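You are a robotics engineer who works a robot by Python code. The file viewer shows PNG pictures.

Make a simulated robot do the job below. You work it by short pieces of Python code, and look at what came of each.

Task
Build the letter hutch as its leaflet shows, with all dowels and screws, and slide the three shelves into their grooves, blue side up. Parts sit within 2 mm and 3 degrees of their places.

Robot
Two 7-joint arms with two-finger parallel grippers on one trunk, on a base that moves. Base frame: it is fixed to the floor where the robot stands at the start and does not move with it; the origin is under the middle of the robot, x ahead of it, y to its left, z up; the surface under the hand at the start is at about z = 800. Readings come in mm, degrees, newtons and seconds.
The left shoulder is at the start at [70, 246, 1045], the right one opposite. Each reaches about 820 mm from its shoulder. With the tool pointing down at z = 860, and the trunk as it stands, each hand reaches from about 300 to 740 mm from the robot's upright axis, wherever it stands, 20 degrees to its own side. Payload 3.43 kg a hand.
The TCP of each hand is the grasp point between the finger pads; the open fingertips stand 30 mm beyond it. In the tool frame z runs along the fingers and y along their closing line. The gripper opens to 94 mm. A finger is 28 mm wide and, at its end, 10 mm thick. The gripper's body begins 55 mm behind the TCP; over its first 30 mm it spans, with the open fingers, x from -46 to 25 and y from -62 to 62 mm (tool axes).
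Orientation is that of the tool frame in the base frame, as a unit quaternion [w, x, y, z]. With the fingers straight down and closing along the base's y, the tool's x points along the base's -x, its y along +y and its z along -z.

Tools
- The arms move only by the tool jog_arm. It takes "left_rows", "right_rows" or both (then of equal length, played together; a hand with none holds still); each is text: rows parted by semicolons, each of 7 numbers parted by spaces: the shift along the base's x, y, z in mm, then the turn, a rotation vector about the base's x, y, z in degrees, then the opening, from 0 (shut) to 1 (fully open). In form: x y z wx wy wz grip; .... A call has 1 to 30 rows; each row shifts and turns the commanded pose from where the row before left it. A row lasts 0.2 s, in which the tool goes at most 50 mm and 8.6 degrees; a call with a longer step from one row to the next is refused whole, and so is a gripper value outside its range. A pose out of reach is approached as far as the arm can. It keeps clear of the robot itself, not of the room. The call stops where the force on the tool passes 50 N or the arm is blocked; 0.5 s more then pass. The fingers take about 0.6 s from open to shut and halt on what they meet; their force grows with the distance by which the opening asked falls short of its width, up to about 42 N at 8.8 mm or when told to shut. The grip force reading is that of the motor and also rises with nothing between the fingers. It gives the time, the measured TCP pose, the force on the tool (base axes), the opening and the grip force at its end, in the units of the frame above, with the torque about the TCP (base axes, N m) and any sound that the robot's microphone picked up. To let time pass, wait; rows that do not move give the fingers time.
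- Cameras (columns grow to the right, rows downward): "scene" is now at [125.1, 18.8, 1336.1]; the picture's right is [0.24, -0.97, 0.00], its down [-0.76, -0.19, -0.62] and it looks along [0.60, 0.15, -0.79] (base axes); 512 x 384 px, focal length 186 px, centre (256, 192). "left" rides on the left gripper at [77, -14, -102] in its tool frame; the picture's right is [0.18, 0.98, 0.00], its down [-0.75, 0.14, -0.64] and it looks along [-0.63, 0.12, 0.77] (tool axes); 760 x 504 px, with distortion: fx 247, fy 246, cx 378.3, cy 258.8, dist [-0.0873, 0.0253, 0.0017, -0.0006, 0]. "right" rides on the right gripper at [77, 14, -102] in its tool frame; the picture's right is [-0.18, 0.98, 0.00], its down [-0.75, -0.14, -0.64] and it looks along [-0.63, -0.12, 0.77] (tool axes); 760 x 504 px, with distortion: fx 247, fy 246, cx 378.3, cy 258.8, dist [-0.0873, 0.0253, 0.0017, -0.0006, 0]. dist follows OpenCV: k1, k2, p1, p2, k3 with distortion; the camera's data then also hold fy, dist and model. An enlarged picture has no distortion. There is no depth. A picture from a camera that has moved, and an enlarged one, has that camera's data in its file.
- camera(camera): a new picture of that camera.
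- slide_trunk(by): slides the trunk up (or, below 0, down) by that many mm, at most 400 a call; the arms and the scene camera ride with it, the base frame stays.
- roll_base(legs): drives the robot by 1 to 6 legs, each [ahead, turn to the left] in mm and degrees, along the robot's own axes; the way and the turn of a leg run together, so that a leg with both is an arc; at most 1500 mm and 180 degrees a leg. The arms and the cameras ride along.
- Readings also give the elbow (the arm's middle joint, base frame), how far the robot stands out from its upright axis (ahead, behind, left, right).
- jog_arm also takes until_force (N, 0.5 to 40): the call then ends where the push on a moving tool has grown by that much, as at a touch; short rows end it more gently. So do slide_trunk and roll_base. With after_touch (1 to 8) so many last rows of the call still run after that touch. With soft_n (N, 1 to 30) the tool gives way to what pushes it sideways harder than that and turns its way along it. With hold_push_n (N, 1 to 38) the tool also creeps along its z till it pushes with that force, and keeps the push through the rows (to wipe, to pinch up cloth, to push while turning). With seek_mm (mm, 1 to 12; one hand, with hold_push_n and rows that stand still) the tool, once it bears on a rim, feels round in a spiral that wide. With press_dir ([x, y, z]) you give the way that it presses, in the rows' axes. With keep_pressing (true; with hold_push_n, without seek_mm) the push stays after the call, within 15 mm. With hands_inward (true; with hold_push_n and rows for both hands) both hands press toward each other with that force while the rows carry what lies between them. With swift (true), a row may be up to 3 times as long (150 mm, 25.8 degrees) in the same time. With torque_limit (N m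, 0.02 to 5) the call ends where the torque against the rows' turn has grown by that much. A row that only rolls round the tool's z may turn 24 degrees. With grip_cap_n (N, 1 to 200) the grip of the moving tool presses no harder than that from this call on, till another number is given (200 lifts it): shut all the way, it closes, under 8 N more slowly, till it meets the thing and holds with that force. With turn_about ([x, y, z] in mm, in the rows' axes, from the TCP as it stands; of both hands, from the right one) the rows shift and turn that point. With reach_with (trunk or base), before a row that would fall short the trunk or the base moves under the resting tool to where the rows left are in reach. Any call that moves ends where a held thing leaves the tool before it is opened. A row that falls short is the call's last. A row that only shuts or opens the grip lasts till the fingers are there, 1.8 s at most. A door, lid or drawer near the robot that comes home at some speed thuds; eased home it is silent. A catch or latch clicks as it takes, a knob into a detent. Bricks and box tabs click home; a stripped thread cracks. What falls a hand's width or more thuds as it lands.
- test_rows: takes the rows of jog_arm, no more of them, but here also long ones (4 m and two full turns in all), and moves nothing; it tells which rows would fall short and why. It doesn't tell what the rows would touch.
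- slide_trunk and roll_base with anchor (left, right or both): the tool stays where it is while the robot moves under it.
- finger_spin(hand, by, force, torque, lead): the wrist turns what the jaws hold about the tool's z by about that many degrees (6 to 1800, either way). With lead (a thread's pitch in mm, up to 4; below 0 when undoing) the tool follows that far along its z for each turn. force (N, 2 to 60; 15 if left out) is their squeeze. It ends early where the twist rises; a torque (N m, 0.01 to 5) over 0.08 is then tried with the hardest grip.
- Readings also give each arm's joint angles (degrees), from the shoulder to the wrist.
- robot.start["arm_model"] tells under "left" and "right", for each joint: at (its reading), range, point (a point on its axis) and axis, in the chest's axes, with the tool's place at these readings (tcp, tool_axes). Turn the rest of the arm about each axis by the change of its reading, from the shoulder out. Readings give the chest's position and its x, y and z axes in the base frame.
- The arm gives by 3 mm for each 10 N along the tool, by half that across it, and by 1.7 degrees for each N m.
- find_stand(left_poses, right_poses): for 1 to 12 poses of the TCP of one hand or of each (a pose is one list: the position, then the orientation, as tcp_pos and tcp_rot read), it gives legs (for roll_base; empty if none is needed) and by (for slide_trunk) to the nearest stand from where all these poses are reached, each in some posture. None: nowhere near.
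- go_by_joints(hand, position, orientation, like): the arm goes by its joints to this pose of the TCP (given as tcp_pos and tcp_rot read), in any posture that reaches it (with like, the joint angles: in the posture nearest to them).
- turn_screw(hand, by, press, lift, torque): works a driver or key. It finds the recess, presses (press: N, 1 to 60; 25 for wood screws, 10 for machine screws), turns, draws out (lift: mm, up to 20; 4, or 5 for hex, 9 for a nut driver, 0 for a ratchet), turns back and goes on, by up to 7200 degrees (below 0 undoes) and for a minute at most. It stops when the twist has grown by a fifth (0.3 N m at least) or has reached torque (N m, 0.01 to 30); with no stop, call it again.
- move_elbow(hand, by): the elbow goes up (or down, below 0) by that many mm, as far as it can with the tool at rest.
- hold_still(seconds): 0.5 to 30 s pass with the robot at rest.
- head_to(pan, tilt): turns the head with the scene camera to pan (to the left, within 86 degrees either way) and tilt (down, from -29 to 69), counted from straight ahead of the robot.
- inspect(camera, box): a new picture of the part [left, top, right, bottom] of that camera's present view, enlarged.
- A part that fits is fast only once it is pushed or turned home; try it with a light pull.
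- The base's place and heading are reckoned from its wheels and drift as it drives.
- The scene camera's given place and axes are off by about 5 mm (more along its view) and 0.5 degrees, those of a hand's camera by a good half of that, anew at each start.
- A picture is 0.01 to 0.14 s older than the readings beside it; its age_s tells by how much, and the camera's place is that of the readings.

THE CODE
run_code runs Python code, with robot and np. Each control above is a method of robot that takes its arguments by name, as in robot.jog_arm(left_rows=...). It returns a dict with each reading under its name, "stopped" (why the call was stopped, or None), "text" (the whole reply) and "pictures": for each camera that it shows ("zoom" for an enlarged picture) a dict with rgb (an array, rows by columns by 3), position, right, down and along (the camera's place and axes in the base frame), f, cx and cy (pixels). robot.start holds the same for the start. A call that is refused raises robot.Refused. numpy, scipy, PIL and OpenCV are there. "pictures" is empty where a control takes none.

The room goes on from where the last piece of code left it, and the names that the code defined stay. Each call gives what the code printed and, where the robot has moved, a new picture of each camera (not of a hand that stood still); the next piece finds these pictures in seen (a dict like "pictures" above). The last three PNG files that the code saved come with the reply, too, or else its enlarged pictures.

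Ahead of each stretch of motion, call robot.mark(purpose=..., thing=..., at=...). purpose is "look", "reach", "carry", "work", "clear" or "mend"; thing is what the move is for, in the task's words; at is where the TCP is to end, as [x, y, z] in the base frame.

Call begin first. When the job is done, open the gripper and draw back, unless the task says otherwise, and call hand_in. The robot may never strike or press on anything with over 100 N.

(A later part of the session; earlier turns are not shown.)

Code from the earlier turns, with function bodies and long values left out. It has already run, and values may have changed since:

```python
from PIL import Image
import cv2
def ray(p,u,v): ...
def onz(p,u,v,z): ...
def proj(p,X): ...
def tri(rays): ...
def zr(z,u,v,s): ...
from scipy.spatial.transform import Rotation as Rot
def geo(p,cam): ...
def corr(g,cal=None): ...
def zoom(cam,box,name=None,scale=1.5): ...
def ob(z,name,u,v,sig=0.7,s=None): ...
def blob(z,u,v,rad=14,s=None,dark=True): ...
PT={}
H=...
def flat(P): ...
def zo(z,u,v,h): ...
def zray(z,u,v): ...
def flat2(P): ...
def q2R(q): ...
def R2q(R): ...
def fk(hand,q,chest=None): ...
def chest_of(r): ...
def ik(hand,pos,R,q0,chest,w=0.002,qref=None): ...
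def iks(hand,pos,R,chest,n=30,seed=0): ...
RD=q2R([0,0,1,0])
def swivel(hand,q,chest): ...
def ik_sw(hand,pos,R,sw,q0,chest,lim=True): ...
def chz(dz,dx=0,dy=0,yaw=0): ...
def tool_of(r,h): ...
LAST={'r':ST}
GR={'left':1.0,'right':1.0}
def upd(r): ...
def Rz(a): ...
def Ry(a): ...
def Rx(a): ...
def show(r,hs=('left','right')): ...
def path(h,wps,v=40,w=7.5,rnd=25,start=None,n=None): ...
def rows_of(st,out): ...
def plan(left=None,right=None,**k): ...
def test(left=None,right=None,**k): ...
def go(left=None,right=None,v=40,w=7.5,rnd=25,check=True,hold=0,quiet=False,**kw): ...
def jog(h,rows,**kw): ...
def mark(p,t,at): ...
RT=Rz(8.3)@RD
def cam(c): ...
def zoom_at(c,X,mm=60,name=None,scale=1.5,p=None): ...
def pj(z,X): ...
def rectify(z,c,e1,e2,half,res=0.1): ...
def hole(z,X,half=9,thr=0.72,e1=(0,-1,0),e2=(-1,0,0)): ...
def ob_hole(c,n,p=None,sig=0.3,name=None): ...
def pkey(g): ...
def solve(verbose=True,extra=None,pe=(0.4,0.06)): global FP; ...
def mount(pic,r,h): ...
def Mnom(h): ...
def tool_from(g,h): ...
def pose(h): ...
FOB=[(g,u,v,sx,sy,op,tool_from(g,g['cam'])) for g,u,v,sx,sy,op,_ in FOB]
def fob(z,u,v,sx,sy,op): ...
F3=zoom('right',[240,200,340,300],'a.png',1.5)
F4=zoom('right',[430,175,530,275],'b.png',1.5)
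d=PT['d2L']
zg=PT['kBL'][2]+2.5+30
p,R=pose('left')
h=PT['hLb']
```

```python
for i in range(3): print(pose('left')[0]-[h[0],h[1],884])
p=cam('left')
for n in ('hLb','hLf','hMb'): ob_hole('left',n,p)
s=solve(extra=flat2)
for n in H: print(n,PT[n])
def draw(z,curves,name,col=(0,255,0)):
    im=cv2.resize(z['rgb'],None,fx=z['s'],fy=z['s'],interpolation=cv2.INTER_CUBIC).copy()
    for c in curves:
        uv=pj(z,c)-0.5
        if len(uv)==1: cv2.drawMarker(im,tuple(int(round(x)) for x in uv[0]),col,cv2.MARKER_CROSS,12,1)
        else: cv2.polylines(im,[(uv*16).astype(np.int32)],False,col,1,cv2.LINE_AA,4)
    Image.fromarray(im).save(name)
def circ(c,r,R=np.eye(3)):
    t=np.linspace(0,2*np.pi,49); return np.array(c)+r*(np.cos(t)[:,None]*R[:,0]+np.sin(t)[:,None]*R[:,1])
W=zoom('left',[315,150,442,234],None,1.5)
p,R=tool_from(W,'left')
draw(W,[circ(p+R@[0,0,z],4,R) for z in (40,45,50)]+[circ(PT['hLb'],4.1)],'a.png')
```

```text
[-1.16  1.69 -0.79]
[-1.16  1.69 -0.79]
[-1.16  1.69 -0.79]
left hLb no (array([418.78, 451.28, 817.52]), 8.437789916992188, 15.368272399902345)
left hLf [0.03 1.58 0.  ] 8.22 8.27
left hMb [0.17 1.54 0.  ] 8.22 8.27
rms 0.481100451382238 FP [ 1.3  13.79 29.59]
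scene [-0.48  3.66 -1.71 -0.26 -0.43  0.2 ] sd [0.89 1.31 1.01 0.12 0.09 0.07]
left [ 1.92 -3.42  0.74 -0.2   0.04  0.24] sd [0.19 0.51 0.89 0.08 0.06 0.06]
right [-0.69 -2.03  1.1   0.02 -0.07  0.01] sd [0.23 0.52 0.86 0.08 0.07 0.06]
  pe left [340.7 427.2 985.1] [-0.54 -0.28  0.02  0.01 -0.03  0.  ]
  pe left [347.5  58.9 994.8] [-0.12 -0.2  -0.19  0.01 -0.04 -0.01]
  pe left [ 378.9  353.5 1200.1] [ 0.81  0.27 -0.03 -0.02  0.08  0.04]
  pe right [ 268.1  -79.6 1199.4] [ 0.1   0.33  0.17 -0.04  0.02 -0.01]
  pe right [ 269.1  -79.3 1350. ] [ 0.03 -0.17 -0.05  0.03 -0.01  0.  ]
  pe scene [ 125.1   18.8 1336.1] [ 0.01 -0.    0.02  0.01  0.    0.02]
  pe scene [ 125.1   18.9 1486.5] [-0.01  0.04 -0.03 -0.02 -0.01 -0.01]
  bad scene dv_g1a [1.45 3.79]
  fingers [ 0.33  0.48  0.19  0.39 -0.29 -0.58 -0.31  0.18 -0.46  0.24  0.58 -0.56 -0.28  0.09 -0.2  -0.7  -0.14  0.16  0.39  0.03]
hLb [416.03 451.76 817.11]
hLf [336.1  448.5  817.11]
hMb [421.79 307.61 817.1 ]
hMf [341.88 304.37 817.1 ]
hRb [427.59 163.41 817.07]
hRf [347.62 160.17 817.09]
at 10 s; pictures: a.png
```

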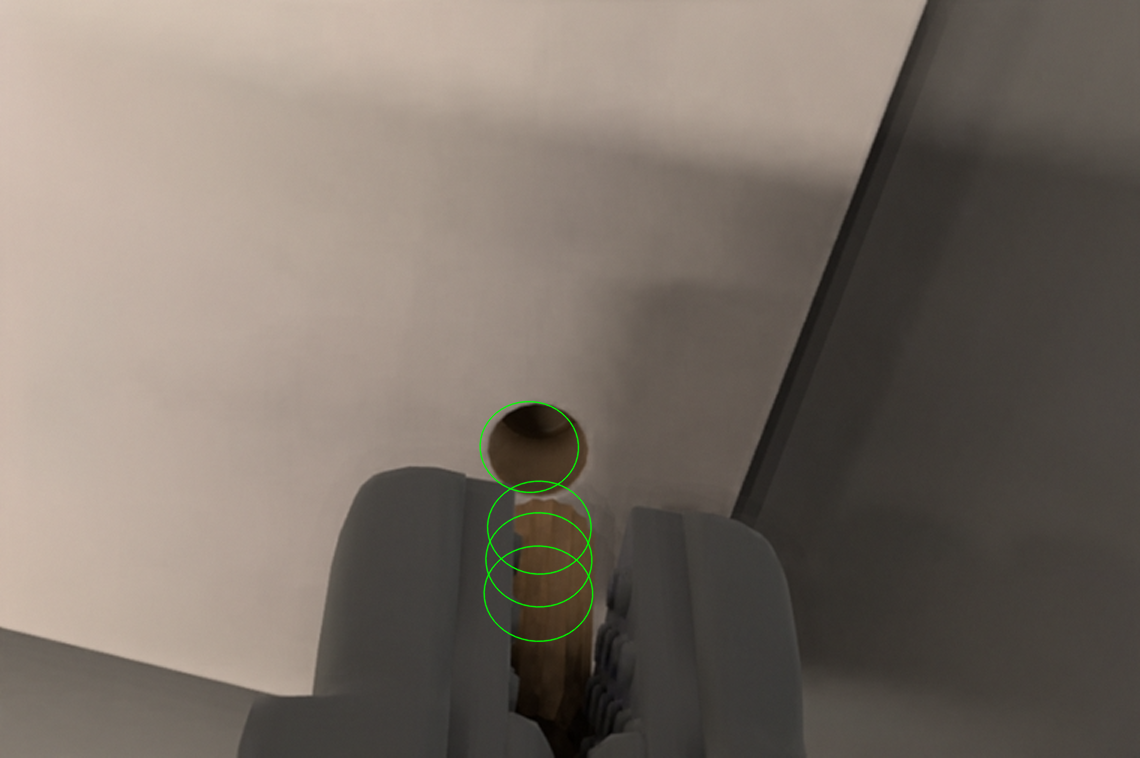

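```python
def shift(h,d,g=None,n=None,rv=(0,0,0),v=20,hold=0,**kw):
    d=np.array(d,float); rv=np.array(rv,float); g=GR[h] if g is None else g
    n=max(1,int(np.ceil(max(np.linalg.norm(d)/v,np.linalg.norm(rv)/6)))) if n is None else n
    return jog(h,[np.r_[d/n,rv/n,g]]*n+[np.r_[np.zeros(6),g]]*hold,**kw)
ZB=817.2
hp=zo(W,538,448.5,ZB); p,R=tool_from(W,'left')
tip=p+R@[-0.3,0.15,50]; print(hp,tip,hp-tip)
mark('work','dowel',[hp[0],hp[1],857])
dd=hp-tip+[0,0,2.5]
r=shift('left',dd,v=8)
r=jog('left',';'.join(['0 0 0 0 0 0 0']*5),hold_push_n=25,seek_mm=3)
print(r['text']); print(pose('left')[0])
W=zoom('left',[315,150,442,234],'a.png',1.5)
```

```text
[415.83 452.46 817.2 ] [414.87 452.52 833.21] [  0.96  -0.06 -16.01]
t 11.2 stopped: None
  left [415.8 451.3 870.5] z [-0.002, -0.004, -1.0] y [-0.148, 0.989, -0.004] F [0.2, 0.7, -0.1] T [0.0, -0.01, 0.0] open 6.1 gf 42.1 q [138, 33, -16, 106, -20, -30, 6] elb [252, 411, 1351]
  chest [0.4, 0.3, 1195.8] base [-0.3, 0.1, -0.0] {"left joints allow a turn about the tool's z of": [220.0, -220.0]}
t 18.1 stopped: stopped in row 5 (left hand): it sank and bears again, or is held from two sides; the commanded pose is now the measured one
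  left [418.7 452.6 855.8] z [0.008, 0.001, -1.0] y [-0.146, 0.989, -0.001] F [0.4, 0.6, 0.8] T [-0.03, 0.02, -0.06] open 6.1 gf 41.6 q [135, 34, -15, 105, -20, -28, 5] elb [260, 415, 1338]
  chest [-0.6, -0.5, 1195.2] base [-0.3, 0.1, -0.0] {'left_mean force': [0.02, 0.53, 10.76], 'right_mean force': [-0.01, -0.07, 0.04], "left joints allow a turn about the tool's z of": [220.0, -230.0], 'the left tool went since the first touch': [2.3, 1.4, -7.6], 'stopped in row 5 (left hand)': 'it sank and bears again, or is held from two sides; the commanded pose is now the measured one'}
t: 18.1
left_tcp_pos: [418.7, 452.6, 855.8]
left_tcp_rot: [0.004, -0.073, 0.997, 0.0]
left_force: [0.4, 0.6, 0.8]
left_mean force: [0.02, 0.53, 10.76]
left_wrist_torque: [-0.03, 0.02, -0.06]
left_opening: 6.1
left_grasp_force: 41.6
left_joint angles: [134.6, 33.5, -15.1, 104.8, -20.0, -27.6, 5.3]
left_elbow: [259.5, 415.2, 1338.1]
right_tcp_pos: [347.2, -93.3, 1248.3]
right_tcp_rot: [0.001, 0.001, 1.0, 0.0]
right_force: [-0.9, -0.6, 0.3]
right_mean force: [-0.01, -0.07, 0.04]
right_wrist_torque: [0.01, -0.01, 0.0]
right_opening: 94.3
right_grasp_force: 0.0
right_joint angles: [149.1, 36.8, 71.4, 112.2, 102.4, 112.7, -148.4]
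right_elbow: [206.1, -396.9, 1403.4]
left joints allow a turn about the tool's z of: [220.0, -230.0]
the left tool went since the first touch: [2.3, 1.4, -7.6]
trunk travel left (down, up): [-775.0, 65.0]
robot x, y, heading: [-0.3, 0.1, -0.0]
stands out: [467.0, 272.0, 504.0, 467.0]
chest position: [-0.6, -0.5, 1195.2]
chest axes: [[1.0, 0.0, -0.0003], [0.0, 1.0, -0.0003], [0.0003, 0.0003, 1.0]]
head pan, tilt: [14.1, 52.0]
stopped in row 5 (left hand): it sank and bears again, or is held from two sides; the commanded pose is now the measured one
[417.59 452.71 855.95]
at 18 s; pictures: scene, left, a.png
```

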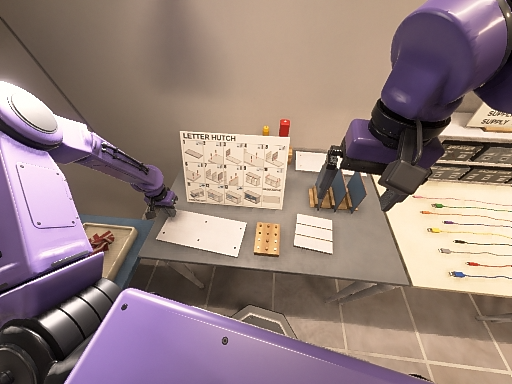

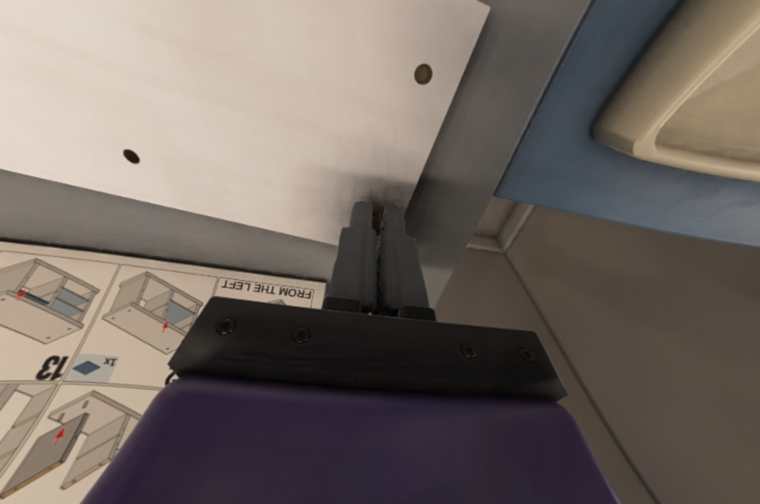

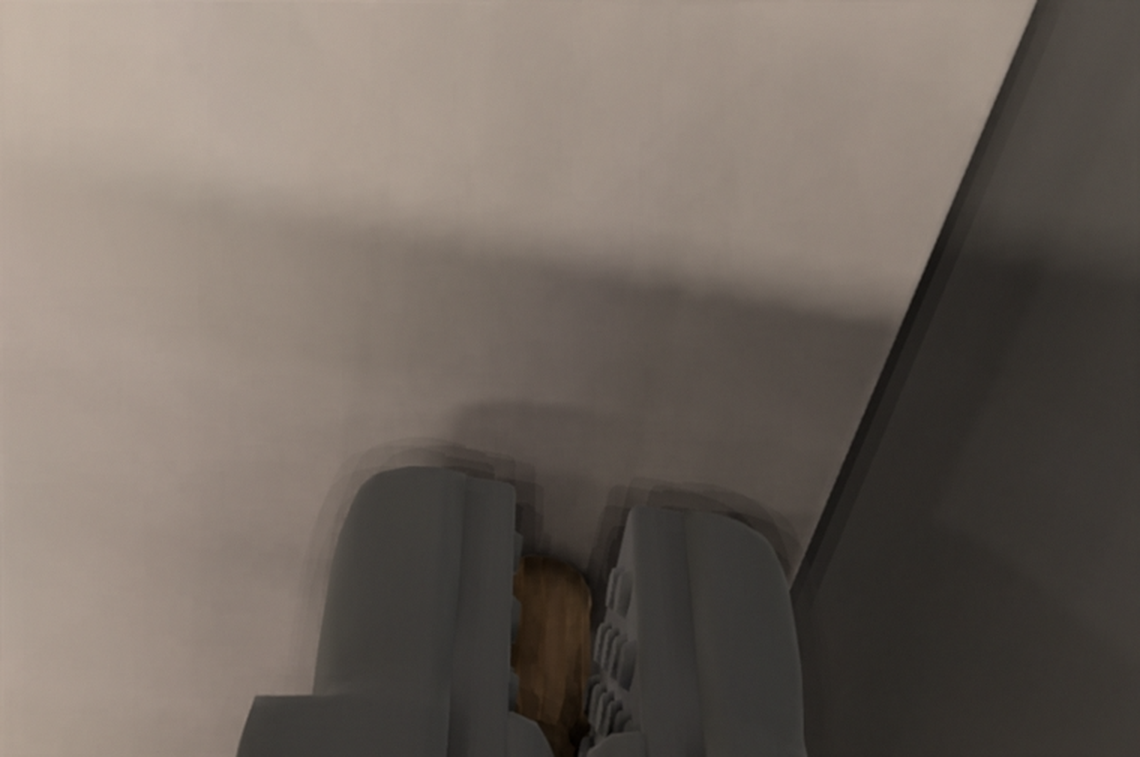

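```python
mark('work','dowel',[417.6,452.7,857])
r=jog('left',';'.join(['0 0 0.5 0 0 0 0']*5),until_force=3)
print(pose('left')[0])
p=cam('left')
for n in ('hLf','hMb'):
    z=zoom_at('left',PT[n],30,p=p); print(n,hole(z,PT[n])[0]-PT[n])
```

```text
t 18.9 stopped: stopped in row 2 (left hand): the force on the tool changed by as much as was asked; the commanded pose now lies on the row's line, as far along as the tool got
  left [418.6 452.5 855.8] z [0.008, 0.001, -1.0] y [-0.148, 0.989, -0.001] F [-0.3, 0.0, -0.2] T [0.0, 0.02, 0.01] open 6.1 gf 42.0 q [134, 33, -15, 105, -20, -27, 5] elb [260, 415, 1338]
  chest [-0.9, -0.8, 1195.5] base [-0.3, 0.1, -0.0] {"left joints allow a turn about the tool's z of": [220.0, -230.0], 'stopped in row 2 (left hand)': "the force on the tool changed by as much as was asked; the commanded pose now lies on the row's line, as far along as the tool got"}
[417.48 452.7  855.87]
hLf [2.21 1.45 0.  ]
hMb [0.95 0.95 0.  ]
at 19 s; pictures: scene, 102_zoom.png, 103_zoom.png
```

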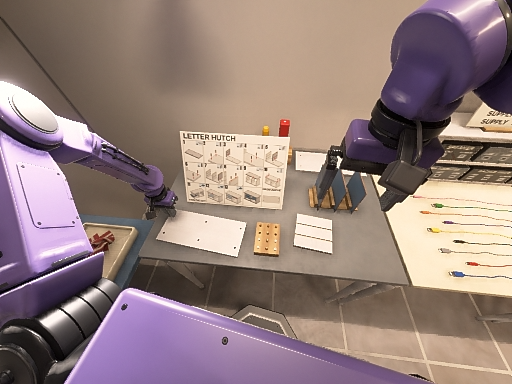

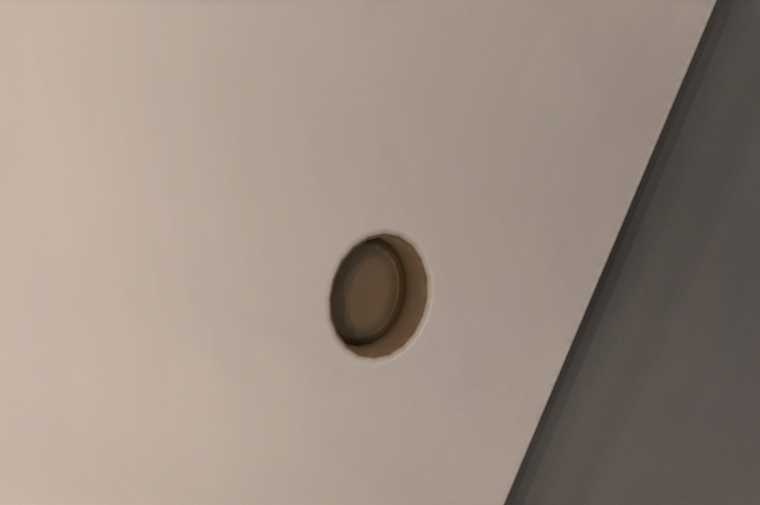

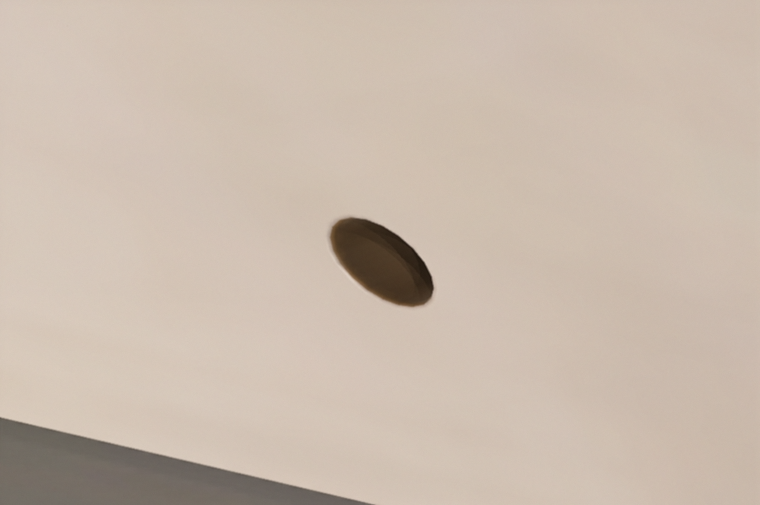

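```python
def campose(h): return tool_from(cam(h),h)
def pose(h):
    p1,R1=campose(h); p2,R2=tool_of(LAST['r'],h)
    return (p1+p2)/2, Rot.from_matrix([R1,R2]).mean().as_matrix()
def upd(r):
    if 'left_tcp_pos' in r: LAST['r']=r
    return r
def show(r,hs=('left','right')):
    print('t',r.get('t'),'stopped:',r.get('stopped'))
    for h in hs:
        p,R=tool_of(r,h)
        print(' ',h,p,'z',(R[:,2]).round(3).tolist(),'y',R[:,1].round(3).tolist(),'F',r[h+'_force'],r.get(h+'_mean force',''),'T',r[h+'_wrist_torque'],'open',r[h+'_opening'],'gf',r[h+'_grasp_force'],'q',np.round(r[h+'_joint angles']).astype(int).tolist(),'elb',np.round(r[h+'_elbow']).astype(int).tolist())
    known=('t','stopped','text','pictures','trunk travel left (down, up)','robot x, y, heading','stands out','chest position','chest axes','head pan, tilt')
    ex={k:v for k,v in r.items() if k not in known and not k.startswith('stopped') and 'allow a turn' not in k and not any(k==h+'_'+s for h in('left','right') for s in('tcp_pos','tcp_rot','force','wrist_torque','opening','grasp_force','joint angles','elbow','mean force'))}
    if ex: print('  ',ex)
mark('clear','dowel',[417.5,452.7,905])
jog('left','0 0 0 0 0 0 0.19')
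p,R=pose('left'); d=PT['d3L']; zg=864.5
mark('reach','dowel',[d[0],d[1],zg])
r=go(left=[(p+[0,0,45],RT,0.19),([d[0],d[1]+10,905],RT),([d[0],d[1],888],RT),([d[0],d[1],zg],RT)],rnd=12,hold=1)
print(campose('left')[0]-[d[0],d[1],zg])
W=zoom('left',[315,170,442,254],None,1.5)
p,R=tool_from(W,'left')
draw(W,[circ([d[0],d[1],d[2]],3),circ([d[0],d[1],832.3],4.5)],'a.png')
zoom('scene',[150,195,195,235],'b.png',1.5);
```

```text
t 19.4 stopped: None
  left [416.  454.4 855.7] z [0.008, 0.001, -1.0] y [-0.148, 0.989, -0.001] F [-0.6, 0.4, 0.7] [0.12, 0.27, 0.07] T [-0.01, 0.02, 0.0] open 18.0 gf 0.0 q [135, 34, -15, 105, -20, -27, 5] elb [258, 412, 1343]
t 22.7 stopped: None
  left [449.5  88.2 864.1] z [0.002, 0.0, -1.0] y [-0.144, 0.99, -0.0] F [0.5, 0.1, 0.4]  T [0.01, -0.02, 0.0] open 18.0 gf 0.1 q [129, -16, 16, 103, 1, -28, 43] elb [302, 160, 1348]
[-0.56 -1.48 -1.11]
at 23 s; pictures: scene, left, a.png, b.png
```

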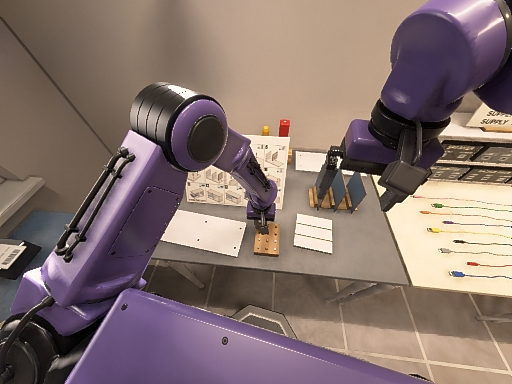

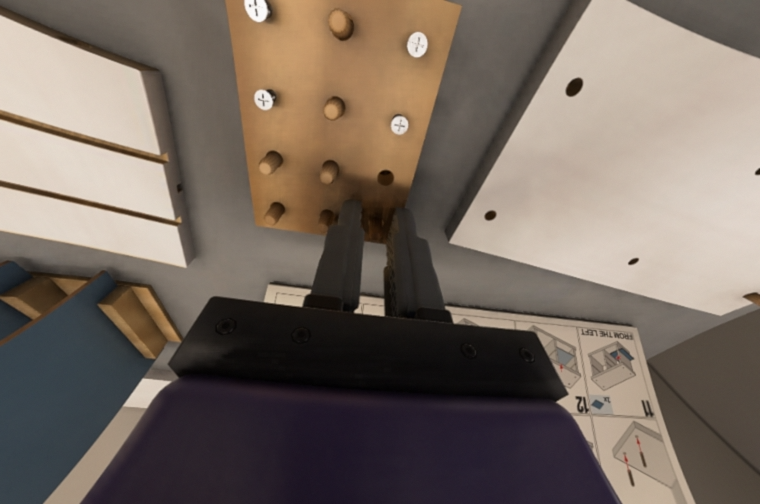

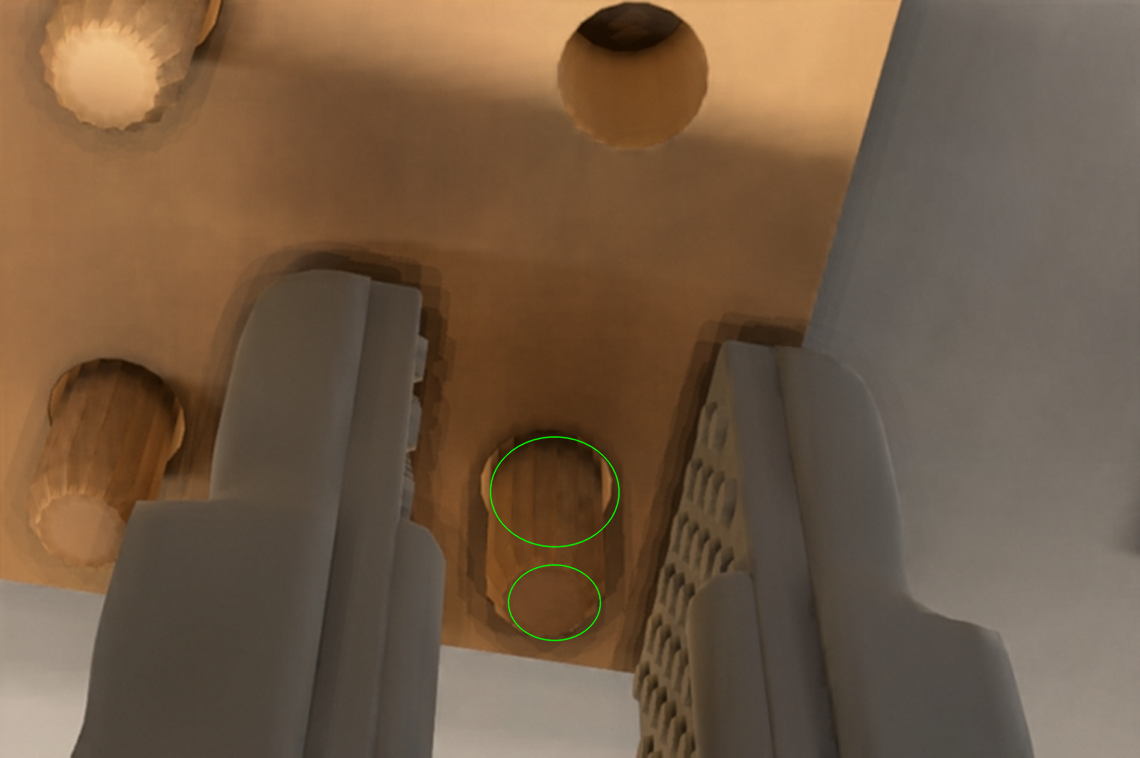

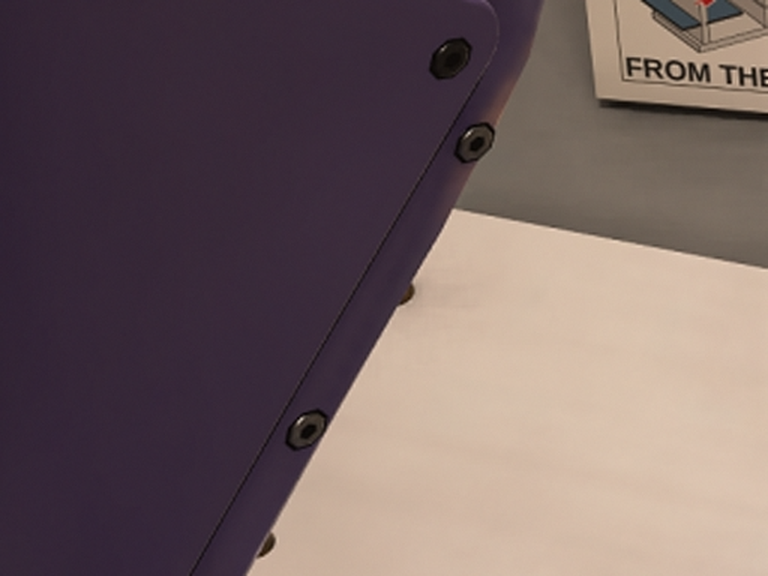

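```python
def pose(h):
    p1,R1=campose(h); p2,R2=tool_of(LAST['r'],h)
    return 0.8*p1+0.2*p2, Rot.from_matrix([R1,R2]).mean(weights=[.7,.3]).as_matrix()
p,R=tool_from(W,'left'); print(R.T@(zo(W,547,487,832.3)-p),R.T@(zo(W,553,600,846)-p))
jog('left','0 0 0 0 0 0 0')
p,R=pose('left'); print(p)
h=PT['hLf']+[1.8,0.8,0]
mark('carry','dowel',[h[0],h[1],854])
r=go(left=[(p+[0,0,48],RT,0),([h[0],h[1]-30,905],RT,0),([h[0],h[1],880],RT,0)],rnd=15,hold=1)
print(campose('left')[0]-[h[0],h[1],880])
W=zoom('left',[315,150,442,234],None,1.5)
p,R=tool_from(W,'left')
draw(W,[circ(p+R@[0,0,z],4,R) for z in (45.5,)]+[circ(h,4.1)],'a.png')
W2=zoom('left',[315,230,442,314],'b.png',1.5)
zoom('scene',[150,195,195,235],'c.png',1.5);
```

```text
[-0.35  0.76 31.09] [-0.28  1.2  17.39]
t 23.2 stopped: None
  left [449.7  88.3 864.1] z [0.002, 0.0, -1.0] y [-0.144, 0.99, -0.0] F [0.0, 0.9, 0.2] [0.16, 0.46, 0.37] T [0.07, 0.01, 0.01] open 6.7 gf 41.8 q [129, -16, 16, 103, 1, -28, 43] elb [305, 158, 1348]
[450.01  87.8  863.54]
t 26.6 stopped: None
  left [339.6 448.3 881.3] z [0.0, -0.002, -1.0] y [-0.136, 0.991, -0.002] F [0.6, 0.0, 0.1]  T [-0.01, -0.01, 0.01] open 6.7 gf 41.5 q [148, 32, -27, 122, -26, -20, 2] elb [219, 411, 1384]
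[ 2.21 -0.48  0.68]
at 27 s; pictures: scene, left, a.png, b.png, c.png
```

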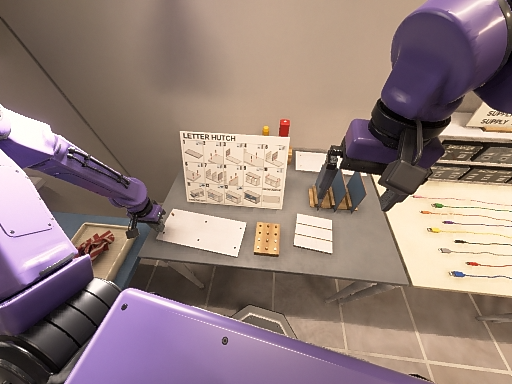

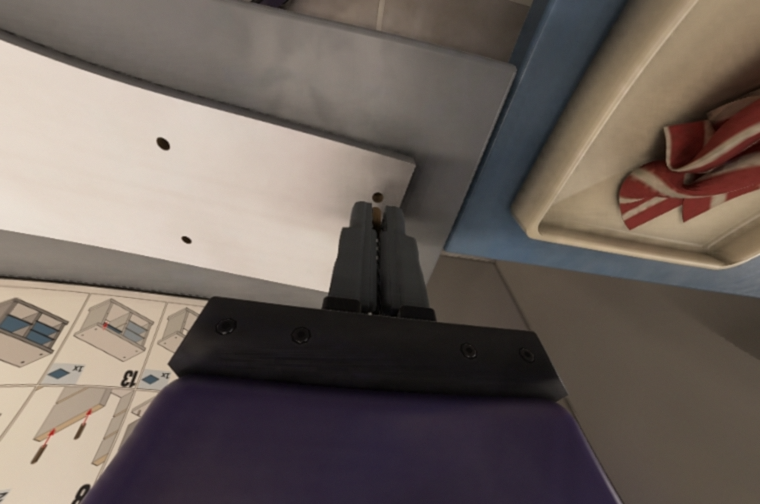

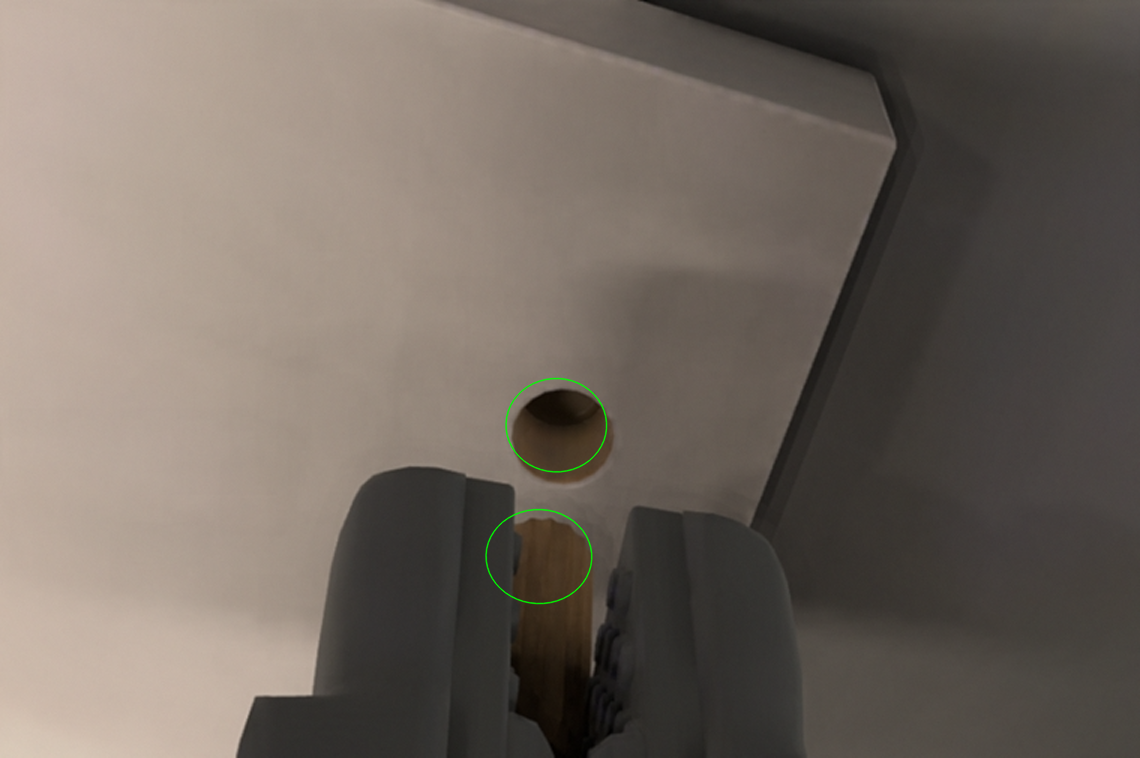

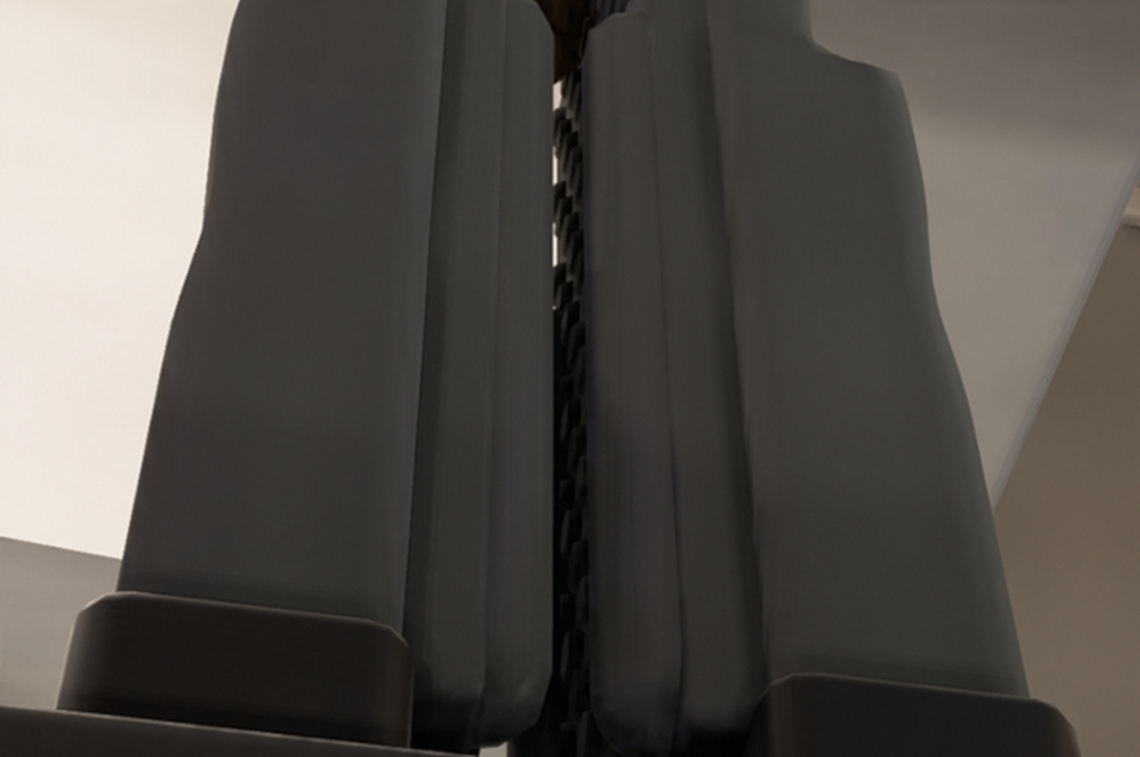

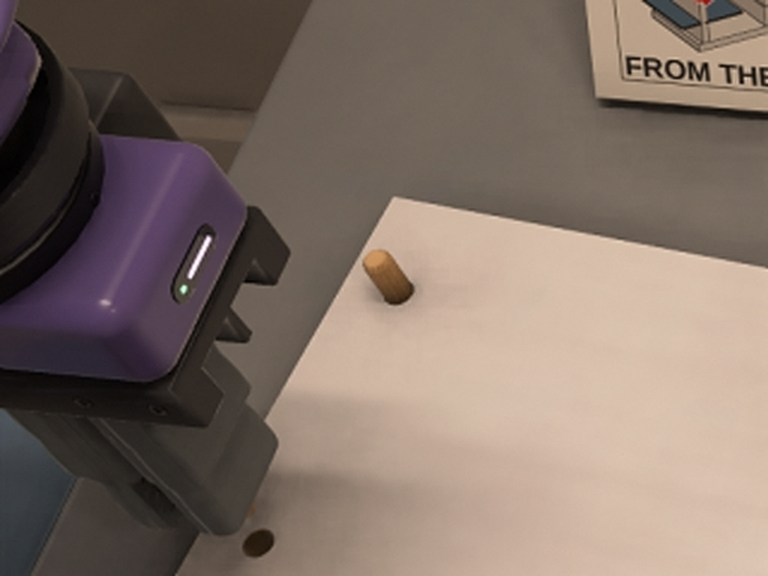

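```python
hp=zo(W,562,436,ZB); p,R=tool_from(W,'left')
tip=p+R@[-0.3,0,47.4]; print(hp,tip,hp-tip)
mark('work','dowel',[hp[0],hp[1],853])
r=shift('left',hp-tip+[0,0,2],v=8)
print(campose('left')[0]+R@[-0.3,0,47.4]-hp)
r=jog('left',';'.join(['0 0 0 0 0 0 0']*12),hold_push_n=28)
print(campose('left')[0])
```

```text
[338.56 450.   817.2 ] [340.44 448.75 833.28] [ -1.88   1.25 -16.08]
t 27.3 stopped: None
  left [338.3 450.1 865.9] z [-0.002, -0.002, -1.0] y [-0.136, 0.991, -0.002] F [0.2, -0.6, -0.2]  T [0.0, -0.03, 0.02] open 6.7 gf 41.5 q [145, 33, -26, 121, -27, -18, 2] elb [226, 412, 1375]
[-1.16 -0.17  1.3 ]
t 29.9 stopped: None
  left [336.9 448.8 845.5] z [0.002, 0.0, -1.0] y [-0.138, 0.99, -0.0] F [-1.1, -0.1, 21.9] [-1.42, 0.89, 14.84] T [-0.02, 0.04, 0.02] open 6.7 gf 42.0 q [140, 34, -24, 118, -27, -15, 2] elb [240, 418, 1351]
[337.27 449.1  846.61]
at 30 s; pictures: scene, left
```

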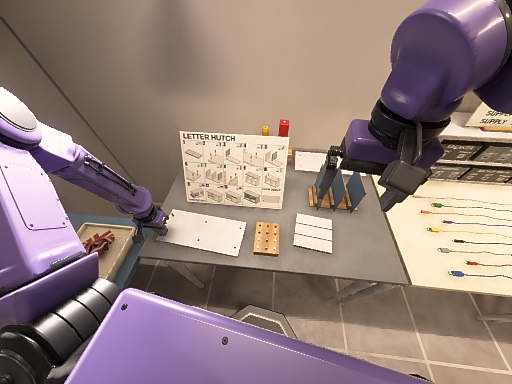

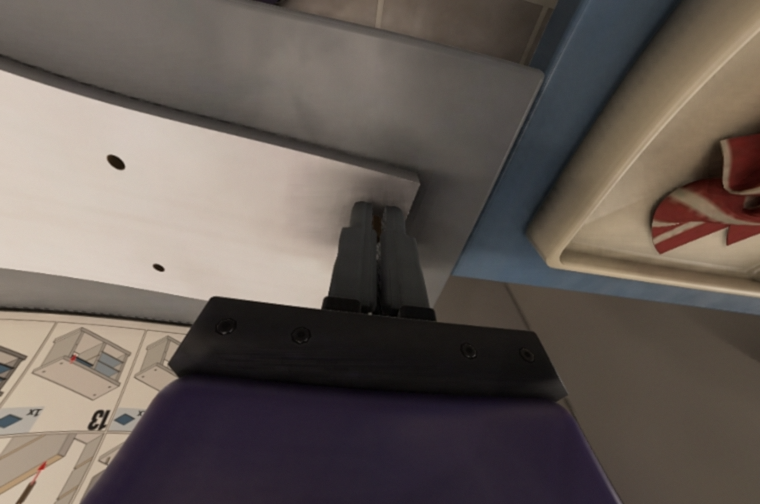

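```python
W=zoom('left',[315,170,442,254],'a.png',1.5)
r=jog('left',';'.join(['0 0 0 0 0 0 0']*2))
print(campose('left')[0])
```

```text
t 30.4 stopped: None
  left [336.2 447.8 846.2] z [0.0, 0.0, -1.0] y [-0.138, 0.99, 0.0] F [-4.3, -0.1, 25.5] [-2.15, 0.35, 22.56] T [-0.05, -0.13, -0.08] open 6.7 gf 41.7 q [140, 34, -24, 118, -27, -15, 2] elb [243, 419, 1354]
[337.41 448.19 845.77]
at 30 s; pictures: scene, a.png
```

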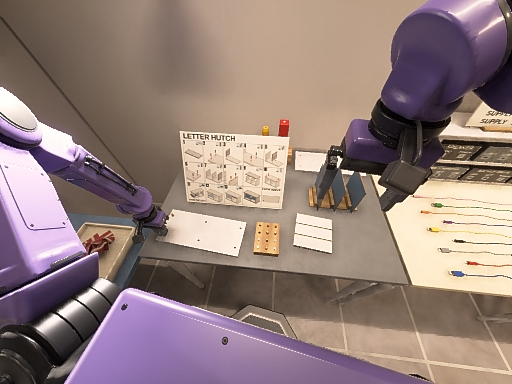

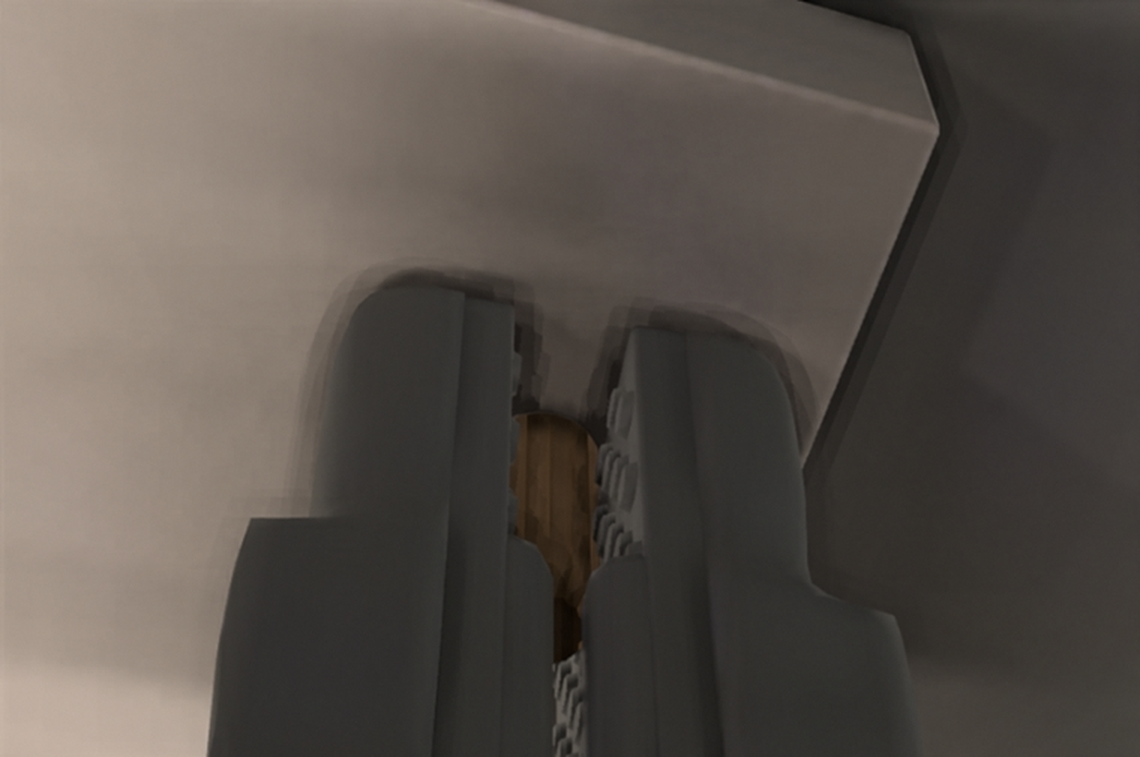

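```python
r=shift('left',[0,0,6],n=3,hold=2); print(campose('left')[0])
f=r['left_mean force'][2]
r=shift('left',[0,0,(f+1.8)*0.3],n=2,hold=3); print(campose('left')[0])
```

```text
t 31.7 stopped: None
  left [336.7 448.  846.2] z [0.0, 0.0, -1.0] y [-0.14, 0.99, 0.0] F [-1.9, -2.0, 8.2] [-1.21, -1.5, 8.29] T [-0.05, -0.11, 0.05] open 6.7 gf 41.9 q [140, 34, -25, 119, -27, -15, 2] elb [242, 418, 1356]
[337.83 448.56 845.58]
t 32.8 stopped: None
  left [338.7 449.  846.7] z [0.0, 0.0, -1.0] y [-0.138, 0.99, 0.0] F [0.9, 0.4, 0.9] [1.05, -0.53, 1.7] T [0.02, -0.01, 0.02] open 6.7 gf 41.7 q [140, 34, -25, 119, -27, -15, 2] elb [244, 418, 1355]
[338.2  450.25 846.68]
at 33 s; pictures: scene
```

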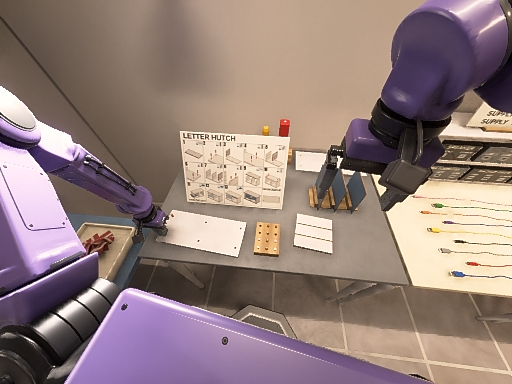

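```python
A0=zoom('left',[315,170,442,254],'a.png',1.0)
r=shift('left',[0,0,2.0],n=2,hold=2); print(campose('left')[0])
A1=zoom('left',[315,170,442,254],'b.png',1.0)
```

```text
t 33.7 stopped: None
  left [337.1 450.3 847. ] z [0.0, -0.002, -1.0] y [-0.138, 0.99, -0.002] F [-0.4, -0.5, -2.5] [-0.05, -0.65, -2.89] T [0.08, -0.05, 0.0] open 6.7 gf 41.8 q [140, 34, -25, 119, -27, -15, 2] elb [239, 416, 1360]
[338.78 450.73 846.88]
at 34 s; pictures: scene, a.png, b.png
```

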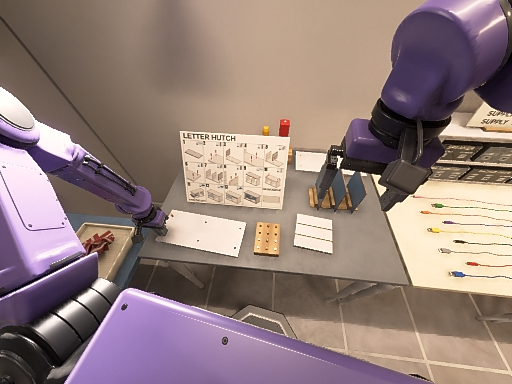

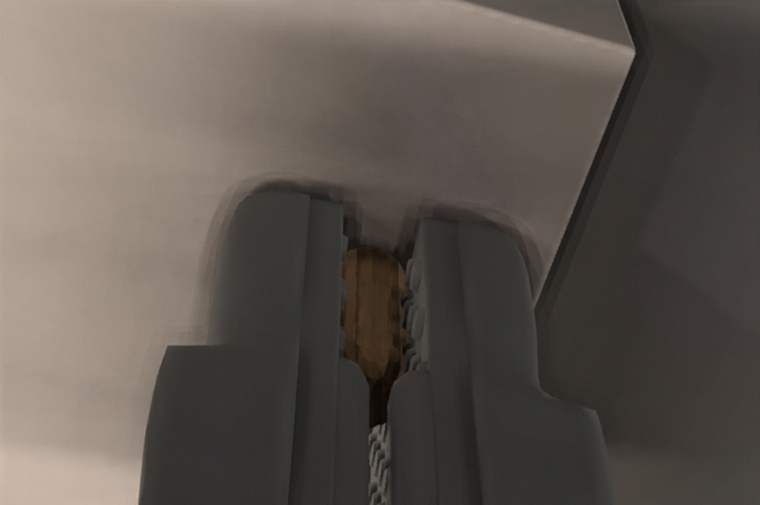

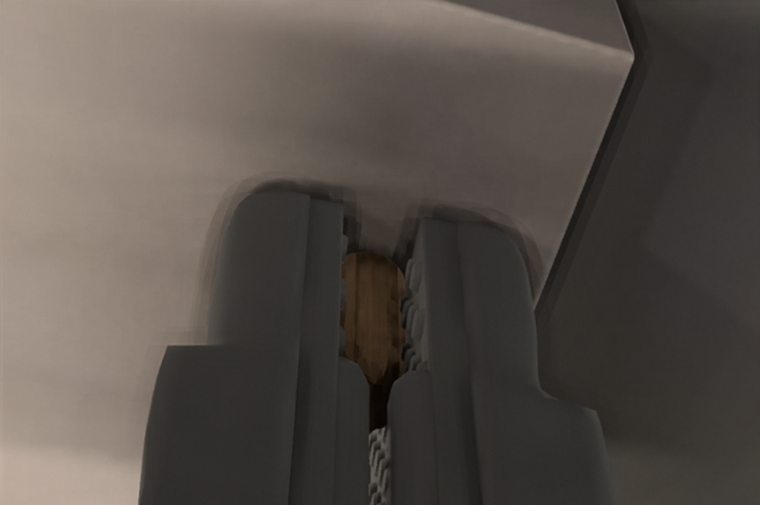

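```python
mark('clear','dowel',[338,450,900])
jog('left','0 0 0 0 0 0 0.19')
p,R=pose('left')
mark('look','left side panel',[400,480,1060])
R1=Rz(-95)@RD
r=go(left=[(p+[0,0,45],RT,0.19),([400,480,1060],R1,0.6)],rnd=15)
```

```text
t 34.3 stopped: None
  left [336.1 448.9 848.3] z [0.0, 0.0, -1.0] y [-0.138, 0.99, 0.0] F [0.1, 0.1, -0.2] [-0.07, -0.3, -0.99] T [-0.03, 0.01, -0.01] open 18.4 gf 0.0 q [140, 34, -25, 119, -27, -15, 2] elb [241, 414, 1357]
t 38.3 stopped: None
  left [ 399.5  481.2 1062.3] z [0.001, -0.004, -1.0] y [0.996, -0.088, 0.002] F [0.5, -0.5, 0.5]  T [0.0, -0.02, 0.01] open 56.2 gf 0.0 q [170, 25, -28, 110, -6, -59, -98] elb [144, 383, 1443]
at 38 s; pictures: scene, left
```

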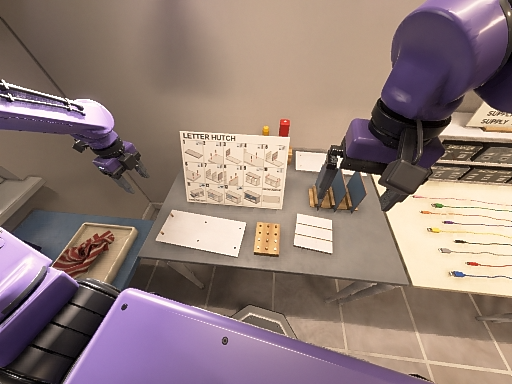

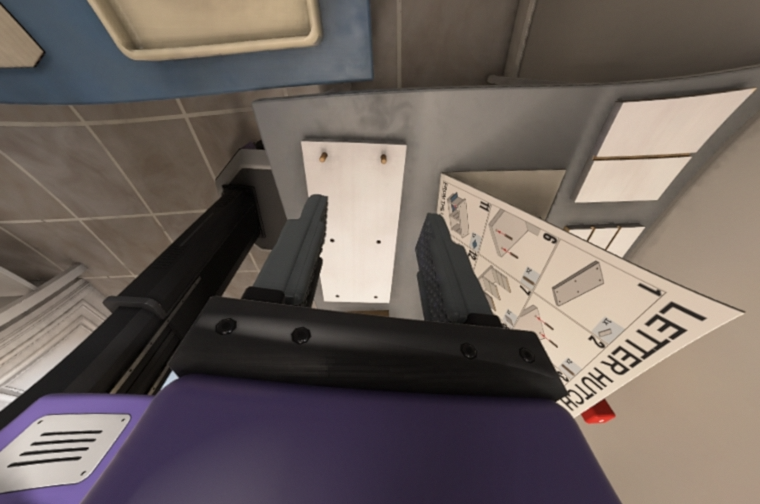

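```python
V1=zoom('left',[535,70,760,290],'a.png',1.5)
V2=zoom('left',[0,90,330,460],'b.png',1.5)
V3=zoom('left',[290,120,420,205],'c.png',1.5)
```

```text
at 38 s; pictures: a.png, b.png, c.png
```

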